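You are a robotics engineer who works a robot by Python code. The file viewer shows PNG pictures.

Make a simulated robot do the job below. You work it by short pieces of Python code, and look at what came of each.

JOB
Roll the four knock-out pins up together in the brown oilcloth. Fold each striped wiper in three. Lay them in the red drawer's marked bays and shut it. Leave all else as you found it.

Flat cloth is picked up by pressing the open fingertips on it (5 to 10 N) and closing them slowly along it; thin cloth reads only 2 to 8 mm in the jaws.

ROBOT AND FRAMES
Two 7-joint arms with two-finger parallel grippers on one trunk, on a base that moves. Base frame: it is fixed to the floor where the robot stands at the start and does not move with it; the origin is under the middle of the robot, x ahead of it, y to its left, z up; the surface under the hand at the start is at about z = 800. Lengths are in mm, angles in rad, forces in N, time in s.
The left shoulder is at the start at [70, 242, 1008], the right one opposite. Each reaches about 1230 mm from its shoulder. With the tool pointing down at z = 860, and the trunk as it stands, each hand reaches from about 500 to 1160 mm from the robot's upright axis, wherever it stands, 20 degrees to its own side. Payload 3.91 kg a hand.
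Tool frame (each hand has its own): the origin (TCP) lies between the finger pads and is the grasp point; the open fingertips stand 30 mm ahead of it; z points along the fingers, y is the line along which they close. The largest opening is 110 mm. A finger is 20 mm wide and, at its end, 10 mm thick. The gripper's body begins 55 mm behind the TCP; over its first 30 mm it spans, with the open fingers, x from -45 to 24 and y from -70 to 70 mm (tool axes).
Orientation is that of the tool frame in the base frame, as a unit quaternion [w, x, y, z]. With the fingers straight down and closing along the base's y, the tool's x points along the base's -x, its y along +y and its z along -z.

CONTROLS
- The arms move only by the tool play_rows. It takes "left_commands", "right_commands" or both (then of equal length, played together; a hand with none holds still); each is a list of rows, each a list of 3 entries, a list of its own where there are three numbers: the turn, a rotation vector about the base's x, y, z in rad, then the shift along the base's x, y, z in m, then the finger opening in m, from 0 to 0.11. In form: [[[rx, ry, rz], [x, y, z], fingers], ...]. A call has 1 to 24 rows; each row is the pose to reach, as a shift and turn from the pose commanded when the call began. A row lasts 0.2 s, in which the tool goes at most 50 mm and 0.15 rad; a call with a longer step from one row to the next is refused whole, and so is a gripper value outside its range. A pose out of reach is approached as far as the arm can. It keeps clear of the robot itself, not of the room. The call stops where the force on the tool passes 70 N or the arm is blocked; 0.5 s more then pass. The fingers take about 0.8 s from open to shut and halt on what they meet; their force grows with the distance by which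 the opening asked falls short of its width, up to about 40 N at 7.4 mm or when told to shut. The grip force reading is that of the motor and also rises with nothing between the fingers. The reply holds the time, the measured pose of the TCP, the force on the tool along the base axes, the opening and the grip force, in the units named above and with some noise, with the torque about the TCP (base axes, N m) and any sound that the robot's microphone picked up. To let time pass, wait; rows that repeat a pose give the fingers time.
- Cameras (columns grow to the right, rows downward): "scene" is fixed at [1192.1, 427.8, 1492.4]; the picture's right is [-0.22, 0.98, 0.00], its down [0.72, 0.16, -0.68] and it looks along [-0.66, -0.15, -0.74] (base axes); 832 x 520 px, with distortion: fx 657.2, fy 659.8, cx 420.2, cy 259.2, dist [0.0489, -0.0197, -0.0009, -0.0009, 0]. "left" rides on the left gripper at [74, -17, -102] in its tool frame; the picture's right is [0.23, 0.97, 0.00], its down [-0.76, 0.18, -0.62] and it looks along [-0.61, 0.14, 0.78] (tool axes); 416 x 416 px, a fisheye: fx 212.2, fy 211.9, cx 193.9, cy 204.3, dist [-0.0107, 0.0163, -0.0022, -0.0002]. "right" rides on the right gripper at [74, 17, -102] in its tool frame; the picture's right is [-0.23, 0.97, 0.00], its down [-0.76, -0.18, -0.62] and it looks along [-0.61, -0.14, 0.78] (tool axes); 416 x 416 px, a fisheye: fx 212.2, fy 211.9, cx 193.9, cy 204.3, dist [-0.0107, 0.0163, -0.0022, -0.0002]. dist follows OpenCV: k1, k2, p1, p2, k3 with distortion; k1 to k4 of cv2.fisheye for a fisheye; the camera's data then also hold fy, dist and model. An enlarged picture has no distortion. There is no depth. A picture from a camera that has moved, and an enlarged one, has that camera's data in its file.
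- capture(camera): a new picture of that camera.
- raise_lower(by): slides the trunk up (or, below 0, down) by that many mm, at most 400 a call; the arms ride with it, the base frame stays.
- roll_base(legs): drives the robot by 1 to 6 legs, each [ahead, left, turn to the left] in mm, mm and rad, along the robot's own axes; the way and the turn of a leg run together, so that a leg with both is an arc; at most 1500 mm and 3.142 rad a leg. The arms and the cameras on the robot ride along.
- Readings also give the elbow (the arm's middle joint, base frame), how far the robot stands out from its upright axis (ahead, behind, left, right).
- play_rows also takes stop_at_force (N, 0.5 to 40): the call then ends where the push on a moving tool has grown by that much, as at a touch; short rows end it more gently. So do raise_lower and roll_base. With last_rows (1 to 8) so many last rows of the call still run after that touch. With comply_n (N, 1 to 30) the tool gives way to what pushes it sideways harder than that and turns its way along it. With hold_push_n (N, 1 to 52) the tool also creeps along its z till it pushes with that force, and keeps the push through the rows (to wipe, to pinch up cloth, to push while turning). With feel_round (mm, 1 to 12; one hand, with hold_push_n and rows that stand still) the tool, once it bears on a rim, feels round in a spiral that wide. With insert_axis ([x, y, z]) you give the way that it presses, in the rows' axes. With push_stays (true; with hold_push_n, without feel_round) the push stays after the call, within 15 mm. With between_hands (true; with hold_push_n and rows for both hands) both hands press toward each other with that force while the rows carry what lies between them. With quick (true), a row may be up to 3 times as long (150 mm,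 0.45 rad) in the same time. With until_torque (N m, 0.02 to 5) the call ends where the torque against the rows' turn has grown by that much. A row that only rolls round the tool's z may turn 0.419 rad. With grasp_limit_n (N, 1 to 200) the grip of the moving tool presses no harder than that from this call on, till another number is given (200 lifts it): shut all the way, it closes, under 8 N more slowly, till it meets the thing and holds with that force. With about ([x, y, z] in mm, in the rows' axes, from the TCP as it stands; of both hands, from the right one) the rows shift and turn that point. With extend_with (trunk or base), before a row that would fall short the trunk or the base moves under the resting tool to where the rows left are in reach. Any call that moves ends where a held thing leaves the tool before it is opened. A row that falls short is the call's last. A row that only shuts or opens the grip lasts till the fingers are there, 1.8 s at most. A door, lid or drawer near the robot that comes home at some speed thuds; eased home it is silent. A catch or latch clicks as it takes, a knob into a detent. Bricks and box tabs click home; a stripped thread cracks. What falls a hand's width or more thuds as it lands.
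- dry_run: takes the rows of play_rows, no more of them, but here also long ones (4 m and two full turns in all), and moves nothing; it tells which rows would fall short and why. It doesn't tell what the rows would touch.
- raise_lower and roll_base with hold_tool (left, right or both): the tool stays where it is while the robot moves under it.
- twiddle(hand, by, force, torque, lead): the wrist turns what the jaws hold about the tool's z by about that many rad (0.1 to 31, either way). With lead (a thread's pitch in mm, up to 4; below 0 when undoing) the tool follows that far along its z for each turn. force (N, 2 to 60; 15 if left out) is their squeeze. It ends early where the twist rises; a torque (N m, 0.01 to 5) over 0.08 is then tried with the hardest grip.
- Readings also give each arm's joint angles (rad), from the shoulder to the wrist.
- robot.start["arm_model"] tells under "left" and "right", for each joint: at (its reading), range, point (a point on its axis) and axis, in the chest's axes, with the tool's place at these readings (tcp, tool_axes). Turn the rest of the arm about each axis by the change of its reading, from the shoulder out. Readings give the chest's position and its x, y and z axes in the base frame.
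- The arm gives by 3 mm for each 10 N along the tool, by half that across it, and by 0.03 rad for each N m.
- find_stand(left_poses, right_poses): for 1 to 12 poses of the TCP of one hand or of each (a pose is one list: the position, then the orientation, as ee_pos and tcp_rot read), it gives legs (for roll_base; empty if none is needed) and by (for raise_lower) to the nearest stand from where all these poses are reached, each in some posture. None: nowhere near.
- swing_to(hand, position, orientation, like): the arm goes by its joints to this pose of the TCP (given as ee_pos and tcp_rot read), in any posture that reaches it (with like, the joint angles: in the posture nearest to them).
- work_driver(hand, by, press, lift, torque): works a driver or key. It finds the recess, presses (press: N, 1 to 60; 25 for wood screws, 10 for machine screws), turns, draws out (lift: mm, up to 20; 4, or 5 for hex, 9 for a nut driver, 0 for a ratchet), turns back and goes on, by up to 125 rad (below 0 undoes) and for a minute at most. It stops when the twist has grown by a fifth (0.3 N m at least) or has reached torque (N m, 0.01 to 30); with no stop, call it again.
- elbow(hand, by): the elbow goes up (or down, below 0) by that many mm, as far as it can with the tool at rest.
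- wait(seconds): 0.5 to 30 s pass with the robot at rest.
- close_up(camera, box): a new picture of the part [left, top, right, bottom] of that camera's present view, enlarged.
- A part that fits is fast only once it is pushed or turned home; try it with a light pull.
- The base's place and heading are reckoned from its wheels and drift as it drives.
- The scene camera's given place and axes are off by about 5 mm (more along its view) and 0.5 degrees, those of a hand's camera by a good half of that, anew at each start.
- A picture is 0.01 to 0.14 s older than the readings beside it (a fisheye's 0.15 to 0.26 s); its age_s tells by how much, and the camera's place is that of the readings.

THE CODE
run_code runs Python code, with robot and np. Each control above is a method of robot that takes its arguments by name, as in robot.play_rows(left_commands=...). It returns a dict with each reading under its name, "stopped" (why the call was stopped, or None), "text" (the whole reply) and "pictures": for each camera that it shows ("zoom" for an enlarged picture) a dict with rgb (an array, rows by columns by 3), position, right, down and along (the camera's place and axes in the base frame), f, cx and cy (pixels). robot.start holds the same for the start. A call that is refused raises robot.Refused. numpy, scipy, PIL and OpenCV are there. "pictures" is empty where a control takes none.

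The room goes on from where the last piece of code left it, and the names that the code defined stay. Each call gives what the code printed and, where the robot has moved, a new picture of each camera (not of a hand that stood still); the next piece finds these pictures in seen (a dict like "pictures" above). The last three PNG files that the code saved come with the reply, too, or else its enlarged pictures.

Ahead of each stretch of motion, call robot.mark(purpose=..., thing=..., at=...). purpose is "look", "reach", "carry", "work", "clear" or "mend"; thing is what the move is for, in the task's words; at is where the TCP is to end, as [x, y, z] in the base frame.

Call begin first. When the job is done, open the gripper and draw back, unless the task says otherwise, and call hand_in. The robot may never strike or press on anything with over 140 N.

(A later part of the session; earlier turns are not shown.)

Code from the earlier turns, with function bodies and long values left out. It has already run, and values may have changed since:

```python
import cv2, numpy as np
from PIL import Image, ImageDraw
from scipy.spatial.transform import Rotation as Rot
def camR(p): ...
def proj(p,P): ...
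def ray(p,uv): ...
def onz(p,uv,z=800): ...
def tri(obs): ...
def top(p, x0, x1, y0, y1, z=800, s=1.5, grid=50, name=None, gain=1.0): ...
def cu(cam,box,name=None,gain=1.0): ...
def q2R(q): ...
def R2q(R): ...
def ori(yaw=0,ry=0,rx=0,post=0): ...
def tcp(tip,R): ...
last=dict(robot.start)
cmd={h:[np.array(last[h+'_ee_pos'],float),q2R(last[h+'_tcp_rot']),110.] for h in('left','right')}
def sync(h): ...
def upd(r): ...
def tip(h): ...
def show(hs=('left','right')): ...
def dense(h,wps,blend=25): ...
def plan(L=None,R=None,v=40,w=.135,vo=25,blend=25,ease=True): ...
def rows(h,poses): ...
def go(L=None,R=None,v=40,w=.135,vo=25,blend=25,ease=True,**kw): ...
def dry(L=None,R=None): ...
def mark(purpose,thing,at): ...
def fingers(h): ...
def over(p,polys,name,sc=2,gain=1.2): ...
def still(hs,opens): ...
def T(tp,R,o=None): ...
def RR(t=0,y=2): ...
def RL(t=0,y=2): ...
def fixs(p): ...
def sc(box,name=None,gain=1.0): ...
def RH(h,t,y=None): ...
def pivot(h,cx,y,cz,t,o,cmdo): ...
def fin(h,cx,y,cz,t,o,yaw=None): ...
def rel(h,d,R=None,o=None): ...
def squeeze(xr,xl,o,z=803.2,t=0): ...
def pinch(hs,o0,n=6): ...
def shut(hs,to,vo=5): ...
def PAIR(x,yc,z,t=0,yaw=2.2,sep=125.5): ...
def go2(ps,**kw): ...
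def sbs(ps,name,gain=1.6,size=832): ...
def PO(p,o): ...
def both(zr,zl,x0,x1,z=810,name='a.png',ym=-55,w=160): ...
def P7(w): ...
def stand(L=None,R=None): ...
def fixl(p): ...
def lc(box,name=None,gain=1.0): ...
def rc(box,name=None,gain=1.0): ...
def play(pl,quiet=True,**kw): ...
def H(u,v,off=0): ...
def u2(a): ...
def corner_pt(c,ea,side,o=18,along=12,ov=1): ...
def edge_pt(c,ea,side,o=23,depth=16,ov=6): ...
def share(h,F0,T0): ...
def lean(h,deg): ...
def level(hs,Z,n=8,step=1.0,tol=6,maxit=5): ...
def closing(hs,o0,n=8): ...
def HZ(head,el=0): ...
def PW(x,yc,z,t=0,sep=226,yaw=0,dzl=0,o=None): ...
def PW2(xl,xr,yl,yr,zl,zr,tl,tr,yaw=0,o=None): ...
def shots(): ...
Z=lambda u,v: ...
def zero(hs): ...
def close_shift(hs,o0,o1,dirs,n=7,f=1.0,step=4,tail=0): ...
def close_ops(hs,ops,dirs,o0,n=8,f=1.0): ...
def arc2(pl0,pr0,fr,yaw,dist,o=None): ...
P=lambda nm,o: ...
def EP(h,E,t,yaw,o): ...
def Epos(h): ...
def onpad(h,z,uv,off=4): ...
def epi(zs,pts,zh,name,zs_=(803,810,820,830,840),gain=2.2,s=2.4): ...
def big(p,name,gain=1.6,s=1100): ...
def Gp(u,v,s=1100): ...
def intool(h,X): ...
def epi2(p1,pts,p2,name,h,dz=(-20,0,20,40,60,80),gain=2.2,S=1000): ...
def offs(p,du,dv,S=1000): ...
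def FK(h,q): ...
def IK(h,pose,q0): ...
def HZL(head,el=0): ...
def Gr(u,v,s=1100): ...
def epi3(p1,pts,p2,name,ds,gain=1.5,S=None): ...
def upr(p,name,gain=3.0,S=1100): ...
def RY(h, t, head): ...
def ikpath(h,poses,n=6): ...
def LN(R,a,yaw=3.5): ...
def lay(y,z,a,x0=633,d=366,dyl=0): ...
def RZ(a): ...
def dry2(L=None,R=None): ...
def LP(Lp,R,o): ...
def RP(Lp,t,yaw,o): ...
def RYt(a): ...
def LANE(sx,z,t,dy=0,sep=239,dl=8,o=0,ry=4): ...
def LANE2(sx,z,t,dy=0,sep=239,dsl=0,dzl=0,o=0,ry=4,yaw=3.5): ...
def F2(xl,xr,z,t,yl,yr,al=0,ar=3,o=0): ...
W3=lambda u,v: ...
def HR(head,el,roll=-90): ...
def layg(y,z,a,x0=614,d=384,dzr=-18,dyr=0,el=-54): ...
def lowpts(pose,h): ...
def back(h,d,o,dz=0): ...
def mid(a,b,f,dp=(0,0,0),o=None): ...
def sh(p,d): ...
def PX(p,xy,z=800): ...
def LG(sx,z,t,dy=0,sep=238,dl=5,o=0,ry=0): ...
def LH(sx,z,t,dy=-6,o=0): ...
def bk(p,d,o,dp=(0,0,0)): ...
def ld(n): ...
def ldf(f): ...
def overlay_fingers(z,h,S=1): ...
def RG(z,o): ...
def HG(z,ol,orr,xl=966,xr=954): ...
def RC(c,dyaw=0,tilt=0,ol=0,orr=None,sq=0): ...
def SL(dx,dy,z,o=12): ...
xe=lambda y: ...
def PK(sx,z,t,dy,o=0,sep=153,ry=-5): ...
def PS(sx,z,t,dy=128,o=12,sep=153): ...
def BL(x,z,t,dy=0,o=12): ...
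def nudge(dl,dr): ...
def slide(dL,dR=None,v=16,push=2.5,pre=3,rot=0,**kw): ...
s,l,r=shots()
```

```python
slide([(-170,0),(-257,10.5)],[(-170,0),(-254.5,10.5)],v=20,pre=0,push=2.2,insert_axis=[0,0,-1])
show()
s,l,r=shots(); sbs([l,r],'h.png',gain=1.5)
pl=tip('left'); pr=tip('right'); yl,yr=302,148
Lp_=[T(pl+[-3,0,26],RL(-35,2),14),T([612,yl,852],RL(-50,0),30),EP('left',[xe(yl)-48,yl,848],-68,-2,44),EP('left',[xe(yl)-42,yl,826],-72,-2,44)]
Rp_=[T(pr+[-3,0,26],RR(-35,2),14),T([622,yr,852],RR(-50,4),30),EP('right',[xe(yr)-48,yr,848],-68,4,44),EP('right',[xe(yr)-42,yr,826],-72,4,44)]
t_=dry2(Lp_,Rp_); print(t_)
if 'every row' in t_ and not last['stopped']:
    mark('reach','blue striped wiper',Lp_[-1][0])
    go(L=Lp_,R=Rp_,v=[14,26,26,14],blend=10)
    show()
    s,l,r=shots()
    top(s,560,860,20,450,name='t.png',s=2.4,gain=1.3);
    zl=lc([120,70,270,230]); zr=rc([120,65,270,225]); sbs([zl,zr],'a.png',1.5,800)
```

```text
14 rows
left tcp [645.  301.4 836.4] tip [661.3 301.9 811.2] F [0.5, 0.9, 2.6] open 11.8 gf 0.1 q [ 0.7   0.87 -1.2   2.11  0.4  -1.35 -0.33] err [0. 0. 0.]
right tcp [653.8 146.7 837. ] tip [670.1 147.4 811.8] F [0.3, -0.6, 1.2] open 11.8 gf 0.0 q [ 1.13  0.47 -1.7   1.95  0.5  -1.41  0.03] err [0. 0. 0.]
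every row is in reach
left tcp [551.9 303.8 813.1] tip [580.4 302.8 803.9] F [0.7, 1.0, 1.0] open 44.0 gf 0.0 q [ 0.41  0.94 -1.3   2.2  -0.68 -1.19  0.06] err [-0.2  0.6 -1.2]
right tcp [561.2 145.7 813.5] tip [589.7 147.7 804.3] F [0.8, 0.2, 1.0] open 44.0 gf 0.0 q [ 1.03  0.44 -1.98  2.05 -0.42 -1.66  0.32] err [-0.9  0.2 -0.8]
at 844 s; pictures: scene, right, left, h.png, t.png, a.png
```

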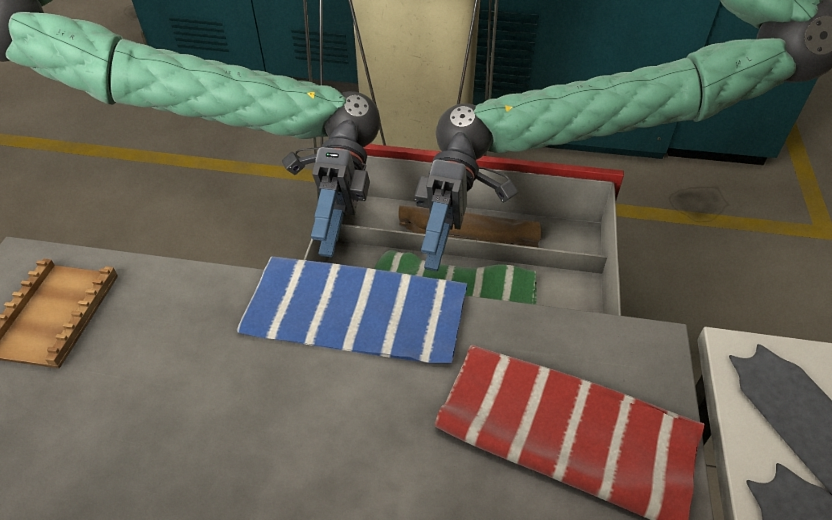

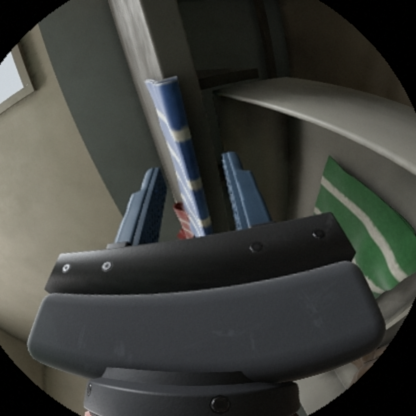

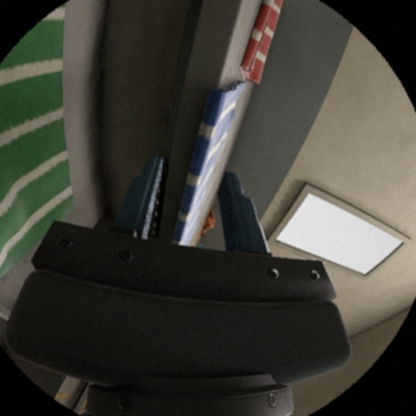

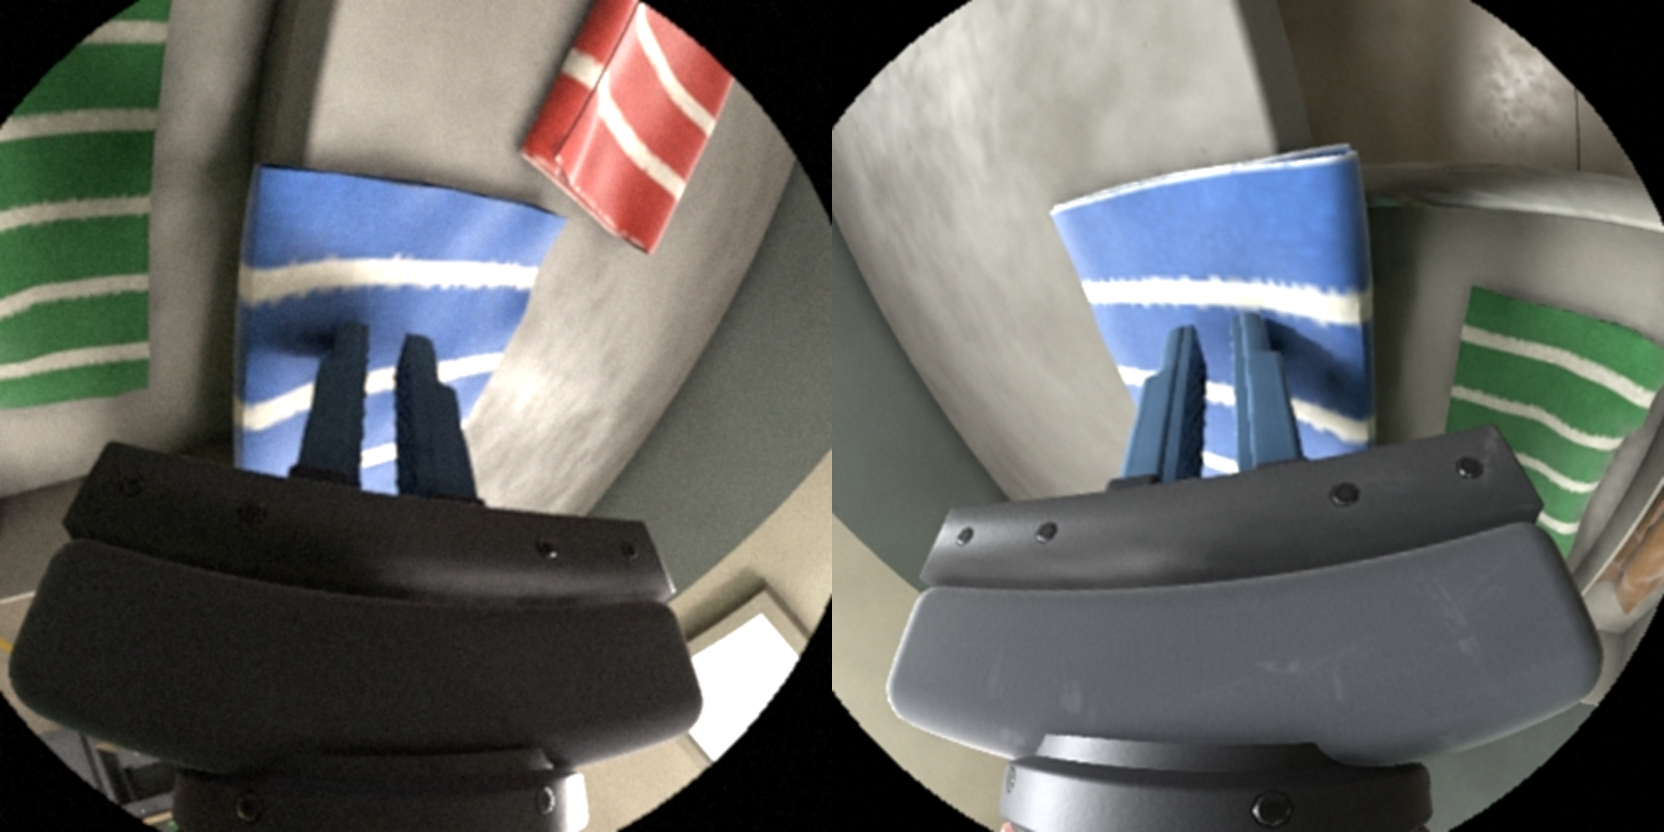

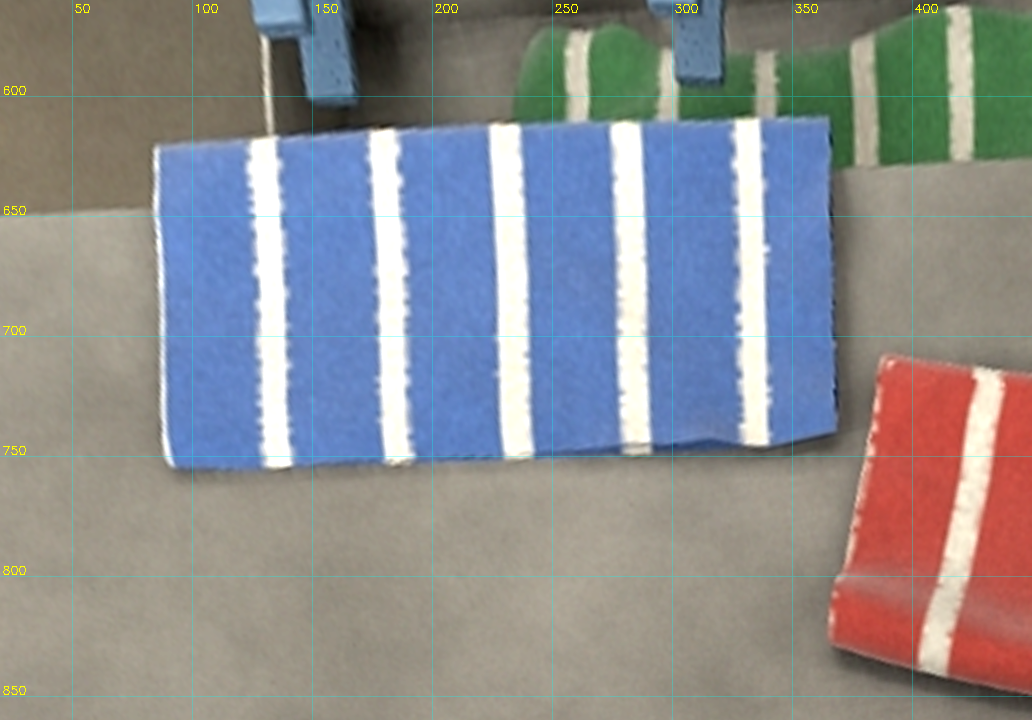

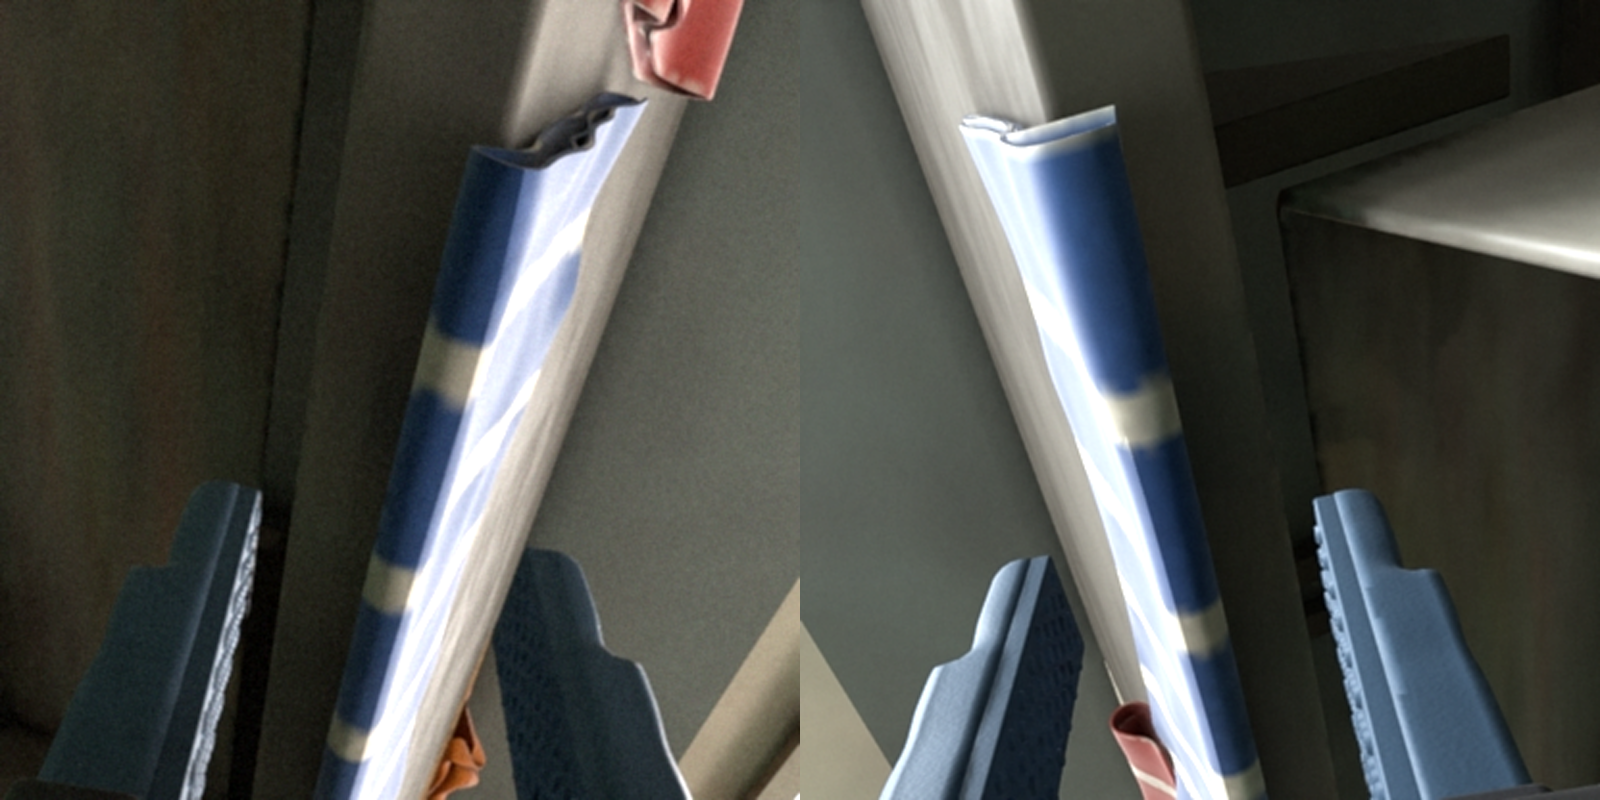

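```python
yl,yr=303,147
La=[EP('left',[xe(yl)-30,yl,820],-72,-2,43),EP('left',[xe(yl)-3,yl,816],-72,-2,42)]
Ra=[EP('right',[xe(yr)-30,yr,820],-72,4,43),EP('right',[xe(yr)-1.5,yr,816],-72,4,42)]
mark('reach','blue striped wiper',La[-1][0])
go(L=La,R=Ra,v=12,blend=8)
a=lc([120,90,270,240]); b=rc([120,85,270,235])
show()
if not last['stopped']:
    go(L=[EP('left',[xe(yl)-2.5,yl,807.5],-72,-2,0)],R=[EP('right',[xe(yr)-1.5,yr,807.5],-72,4,0)],v=12,vo=10,ease=False)
    show()
    s,l,r=shots(); c=lc([120,70,270,220]); d=rc([120,65,270,215])
    sbs([a,b],'a.png',1.4,600); sbs([c,d],'b.png',1.8,700)
    top(s,560,800,40,420,name='t.png',s=2.6,gain=1.3);
```

```text
left tcp [591.2 304.7 804.6] tip [619.7 303.8 795.3] F [0.5, 0.7, 0.8] open 44.0 gf 0.1 q [ 0.44  0.91 -1.28  2.14 -0.64 -1.14  0.06] err [-0.2  0.5 -0.7]
right tcp [602.9 144.8 805. ] tip [631.4 146.8 795.7] F [1.0, -0.6, 0.8] open 41.1 gf 0.1 q [ 1.04  0.44 -1.96  1.98 -0.39 -1.58  0.33] err [-0.1  0.2 -0.3]
left tcp [597.6 304.4 816.2] tip [626.2 303.5 807.1] F [0.8, 0.6, 0.4] open 3.0 gf 32.4 q [ 0.45  0.92 -1.27  2.14 -0.62 -1.14  0.04] err [-0.7  0.4 -0.6]
right tcp [608.7 144.7 816. ] tip [637.2 146.6 806.8] F [1.0, -0.3, 1.0] open 3.0 gf 38.6 q [ 1.06  0.44 -1.95  1.99 -0.38 -1.58  0.32] err [-0.8 -0.3 -0.8]
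at 847 s; pictures: scene, right, left, a.png, b.png, t.png
```

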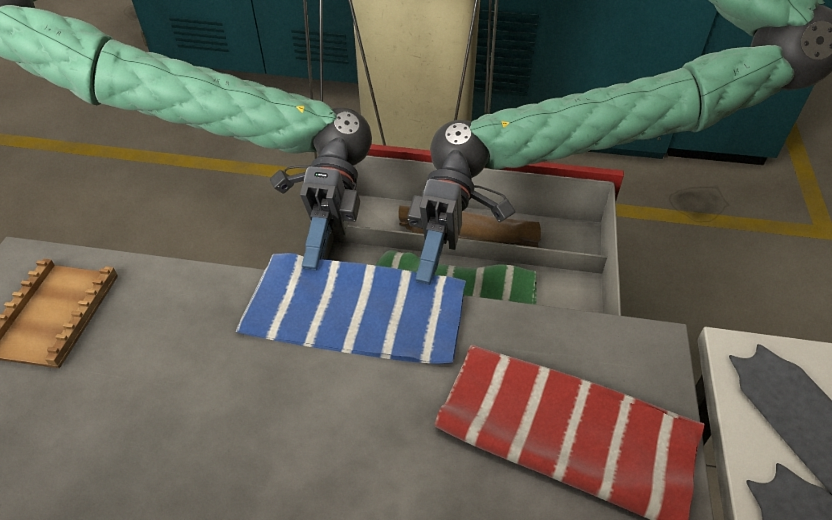

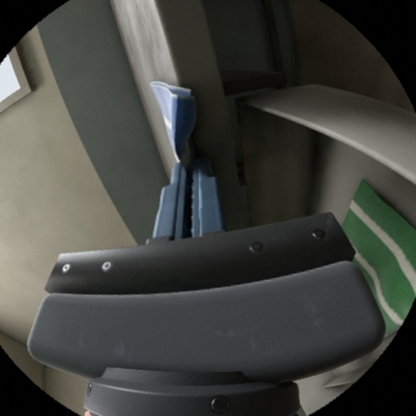

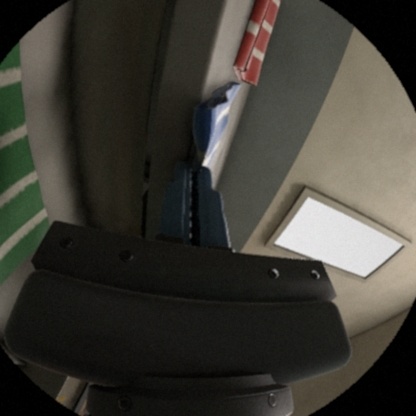

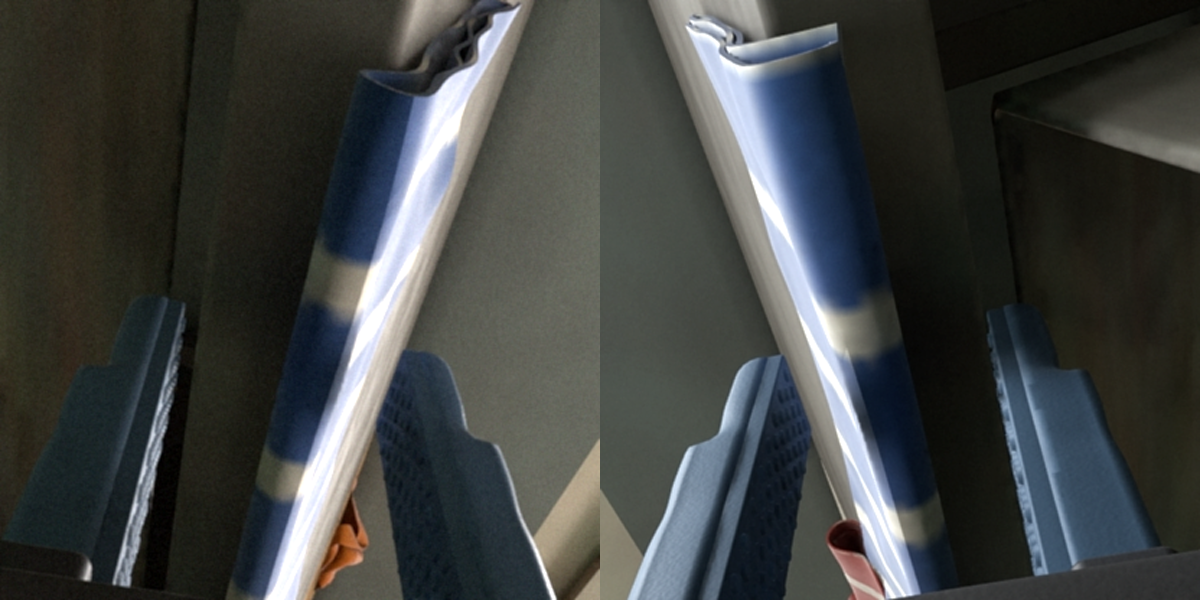

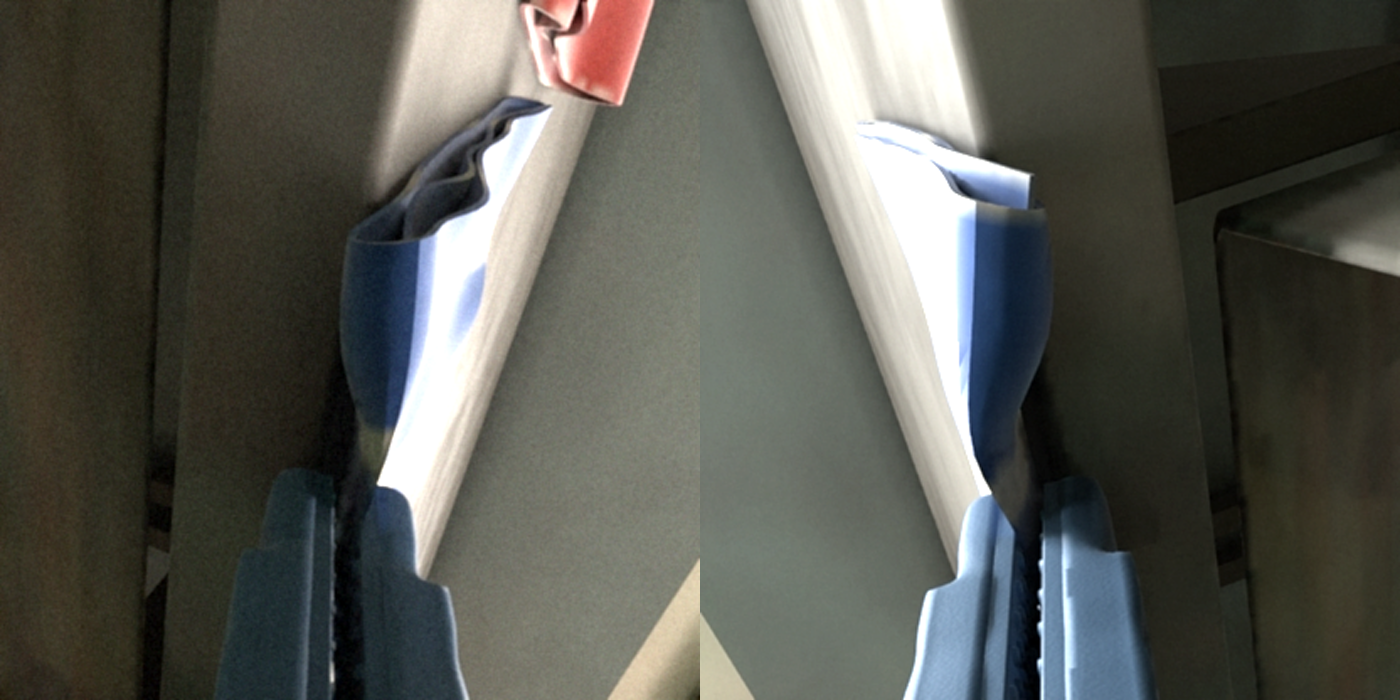

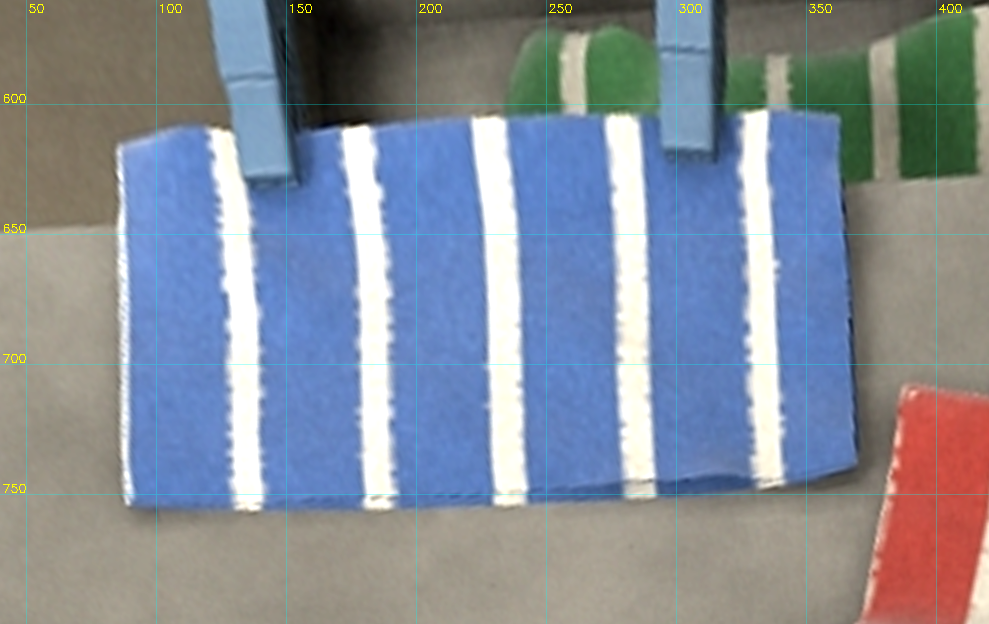

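```python
def PK(sx,z,t,dy,o=0,sep=156,ry=-5): return LANE(sx,z-800,t,dy,sep,0,o,ry)
pl=[PK(-8,835,-64,25),PK(-16,885,-50,25),PK(-28,925,-40,28),PK(-42,915,-38,75),PK(-44,850,-38,125),PK(-44,802,-38,132)]
pl2=[PK(-49,785,-38,132),PK(-65,770,-39,132),PK(-102,731,-41,132),PK(-135,702,-43,132),PK(-148,690,-43,132)]
t_=dry2([p[0] for p in pl+pl2],[p[1] for p in pl+pl2]); print(t_)
print(lowpts(pl2[-1][0],'left'),lowpts(pl2[-1][1],'right'))
if 'every row' in t_:
    mark('carry','blue striped wiper',pl2[-1][0][0])
    go2(pl,v=[12,18,18,18,20,16],w=.09,blend=15)
    show()
    s,l,r=shots(); sbs([l,r],'h.png',gain=1.8); sc([330,180,630,367],'b.png',1.5);
```

```text
every row is in reach
[[468.0, 410.0, 683.0], [468.0, 390.0, 684.0], [483.0, 411.0, 696.0]] [[478.0, 234.0, 683.0], [477.0, 254.0, 683.0], [492.0, 255.0, 697.0]]
left tcp [560.2 409.1 824.9] tip [578.7 407.6 801.4] F [0.7, 0.8, 0.3] open 3.0 gf 32.5 q [ 0.56  1.16 -1.21  2.26  0.26 -1.07 -0.22] err [-0.5  0.7 -0.7]
right tcp [570.2 250.2 825. ] tip [588.7 251.4 801.4] F [0.2, -0.3, 0.1] open 3.0 gf 38.1 q [ 1.07  0.28 -1.76  1.96  0.33 -1.57  0.16] err [-0.2  0.1 -0.6]
at 852 s; pictures: scene, right, left, h.png, b.png
```

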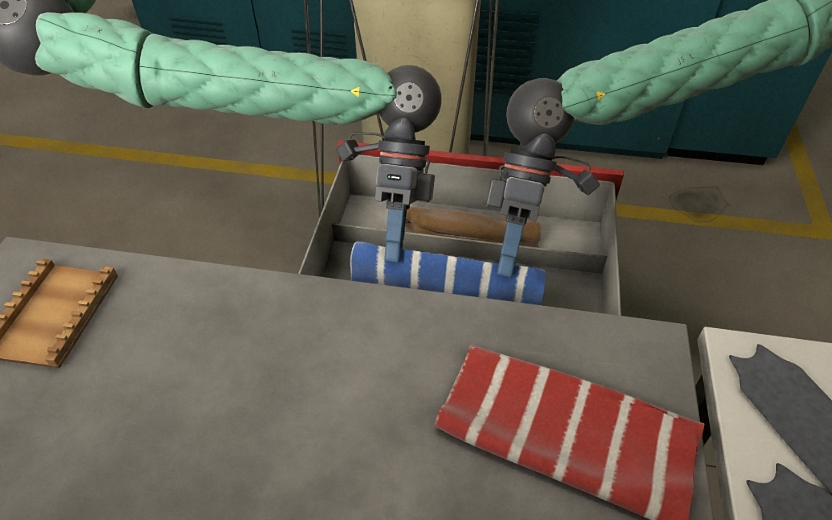

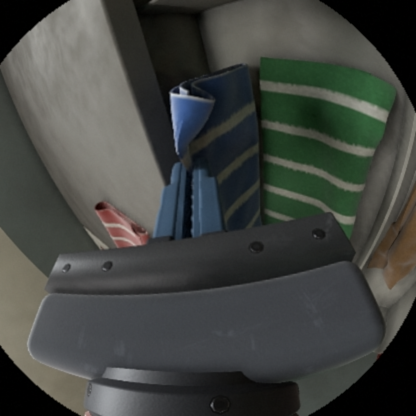

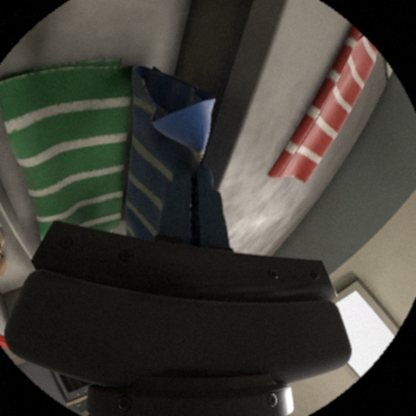

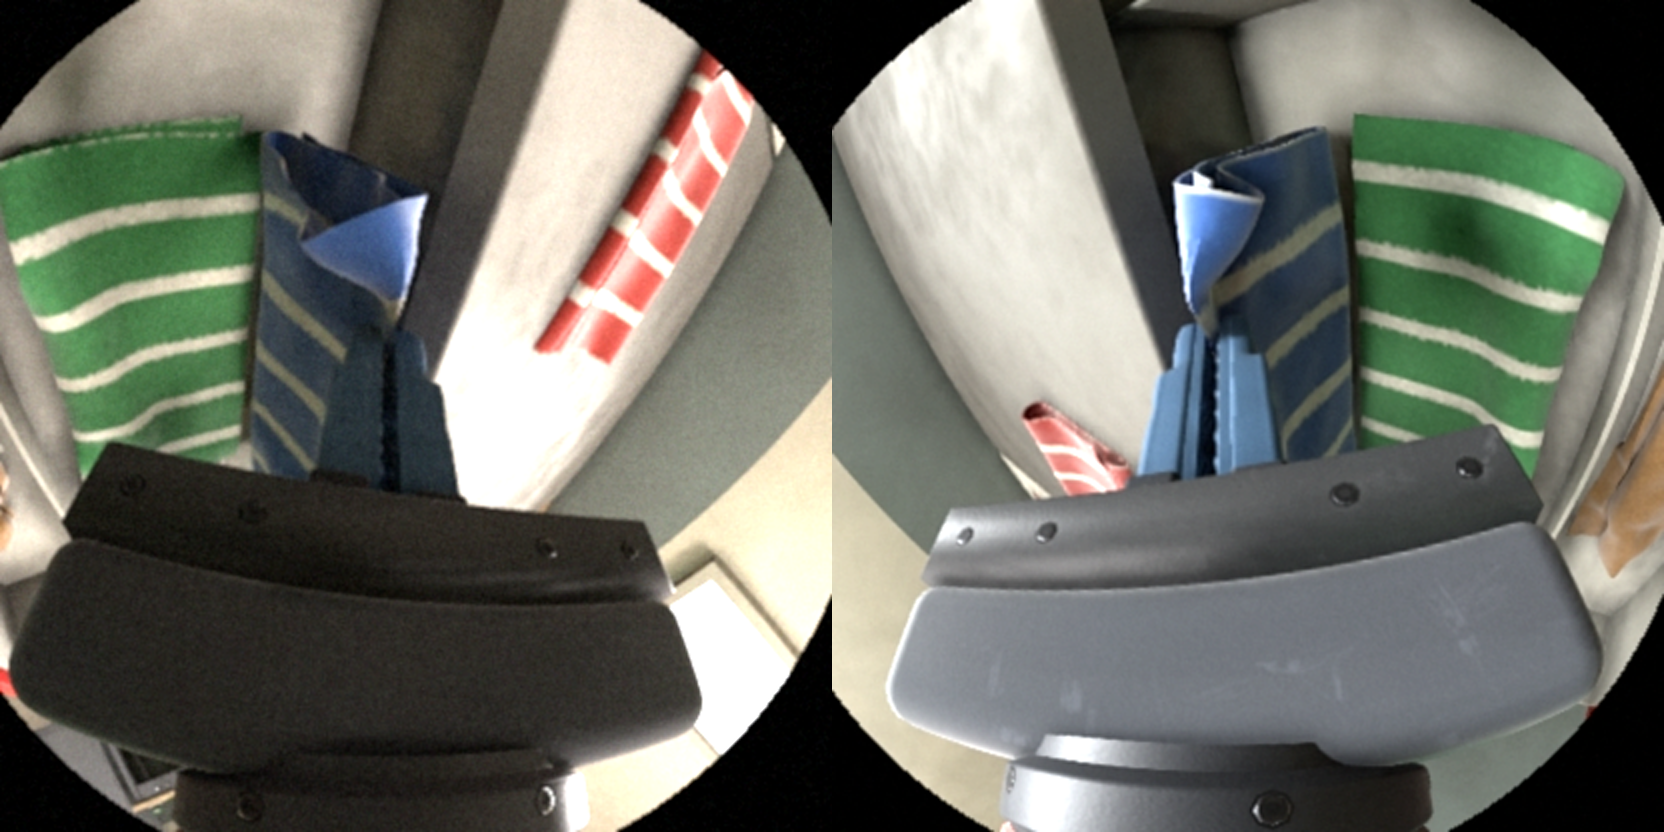

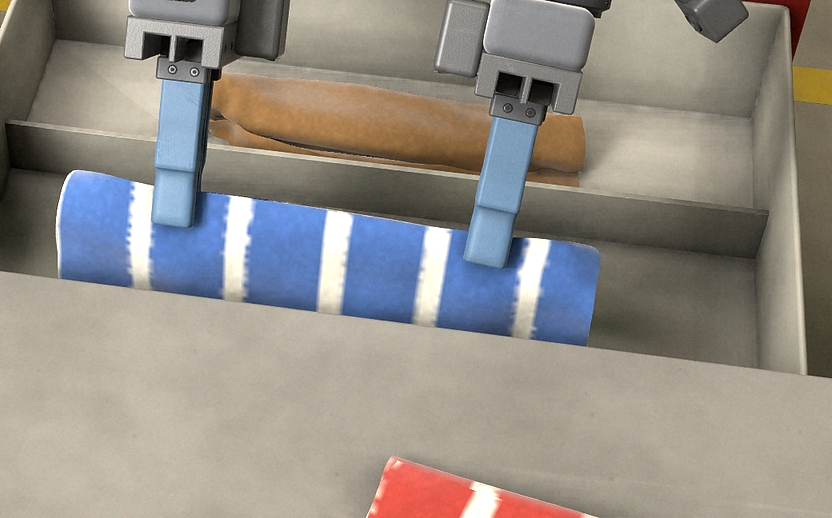

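```python
pl2=[PK(-55,796,-38,132),PK(-60,783,-38,132),PK(-76,768,-39,132),PK(-110,731,-41,132),PK(-142,703,-43,132),PK(-154,691,-43,132)]
mark('carry','blue striped wiper',pl2[-1][0][0])
go2(pl2,v=[8,9,11,14,14,10],blend=6)
show()
s,l,r=shots(); sbs([l,r],'h.png',gain=1.8); sc([330,180,630,367],'b.png',1.5);
```

```text
left tcp [449.  401.5 712.3] tip [469.6 400.1 690.5] F [0.7, 0.8, 0.6] open 3.0 gf 32.1 q [ 0.29  1.14 -1.28  2.22 -0.24 -1.01  0.04] err [ 0.  -0.1 -0.6]
right tcp [458.3 243.1 712.6] tip [478.8 244.4 690.7] F [0.6, -0.5, 0.7] open 3.0 gf 38.1 q [ 0.92  0.25 -1.94  1.95  0.04 -1.62  0.33] err [-0.3 -0.1 -0.3]
at 855 s; pictures: scene, right, left, h.png, b.png
```

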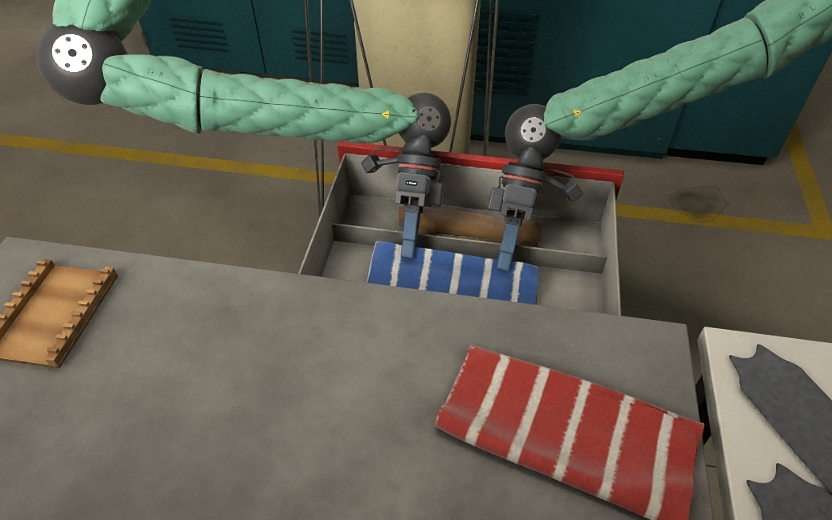

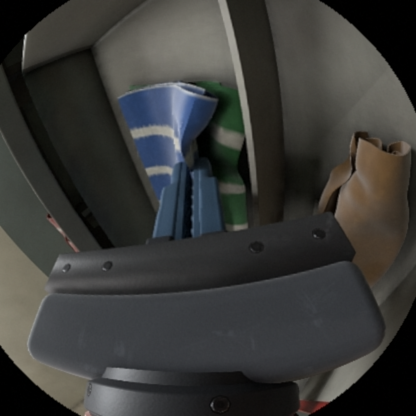

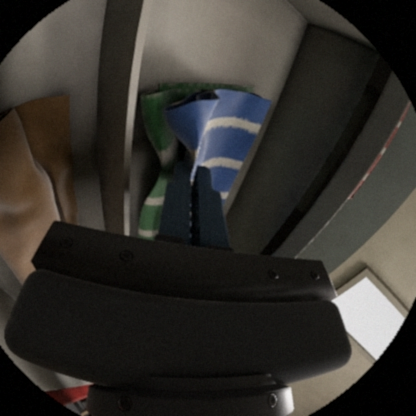

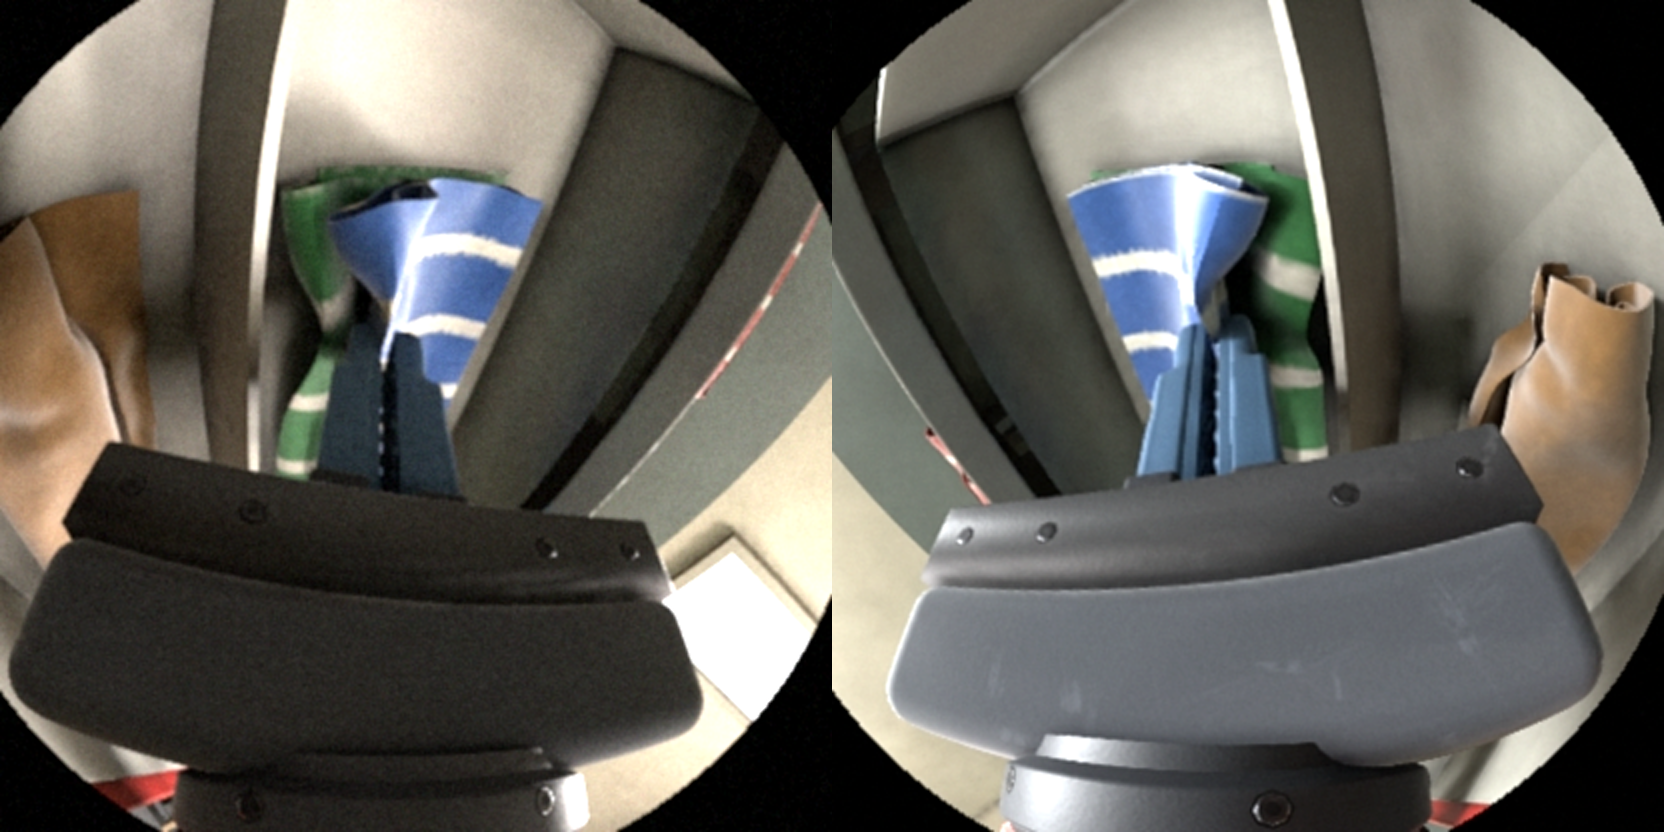

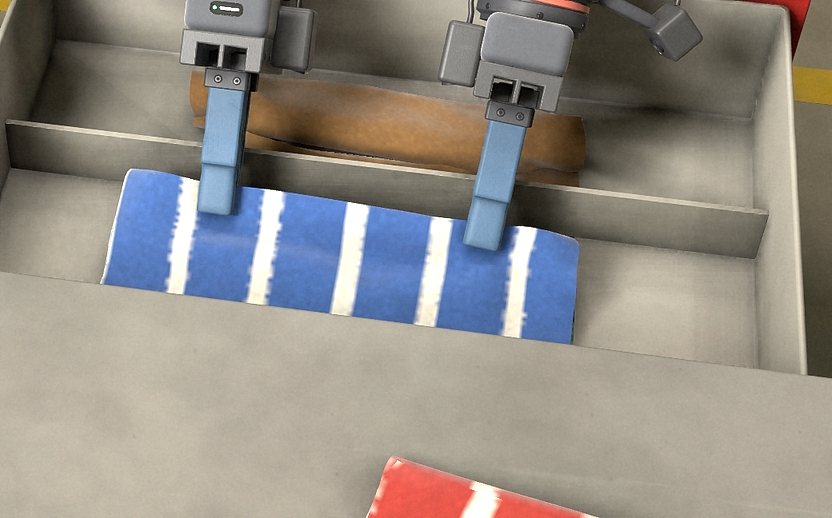

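```python
a=PK(-154,692,-43,132,14)
b=(bk(a[0],32,16,(-2,0,0)),bk(a[1],32,16,(-2,0,0)))
c=PK(-130,790,-22,150,14)
mark('clear','blue striped wiper',c[0][0])
go2([a,b,c],v=[6,12,26],vo=6,blend=4)
show()
s,l,r=shots(); sbs([l,r],'h.png',gain=1.6); 
a=top(l,400,680,120,520,z=672,s=2,gain=1.6); b=top(r,400,680,120,520,z=672,s=2,gain=1.6)
Image.fromarray(np.hstack([a,b])).save('a.png')
top(s,600,930,330,700,z=806,name='t.png',s=2.8,gain=1.3);
```

```text
left tcp [480.6 422.2 817.8] tip [492.  420.2 790.1] F [0.3, 0.3, 0.9] open 13.7 gf 0.0 q [ 0.55  1.25 -1.22  2.34  0.55 -1.12 -0.3 ] err [-0.4  0.6  0.1]
right tcp [489.9 263.9 817.9] tip [501.1 264.6 790.1] F [-0.2, -0.5, 0.3] open 14.4 gf 0.0 q [ 0.99  0.26 -1.68  2.02  0.57 -1.64  0.14] err [-0.7  0.7  0.1]
at 858 s; pictures: scene, right, left, h.png, a.png, t.png
```

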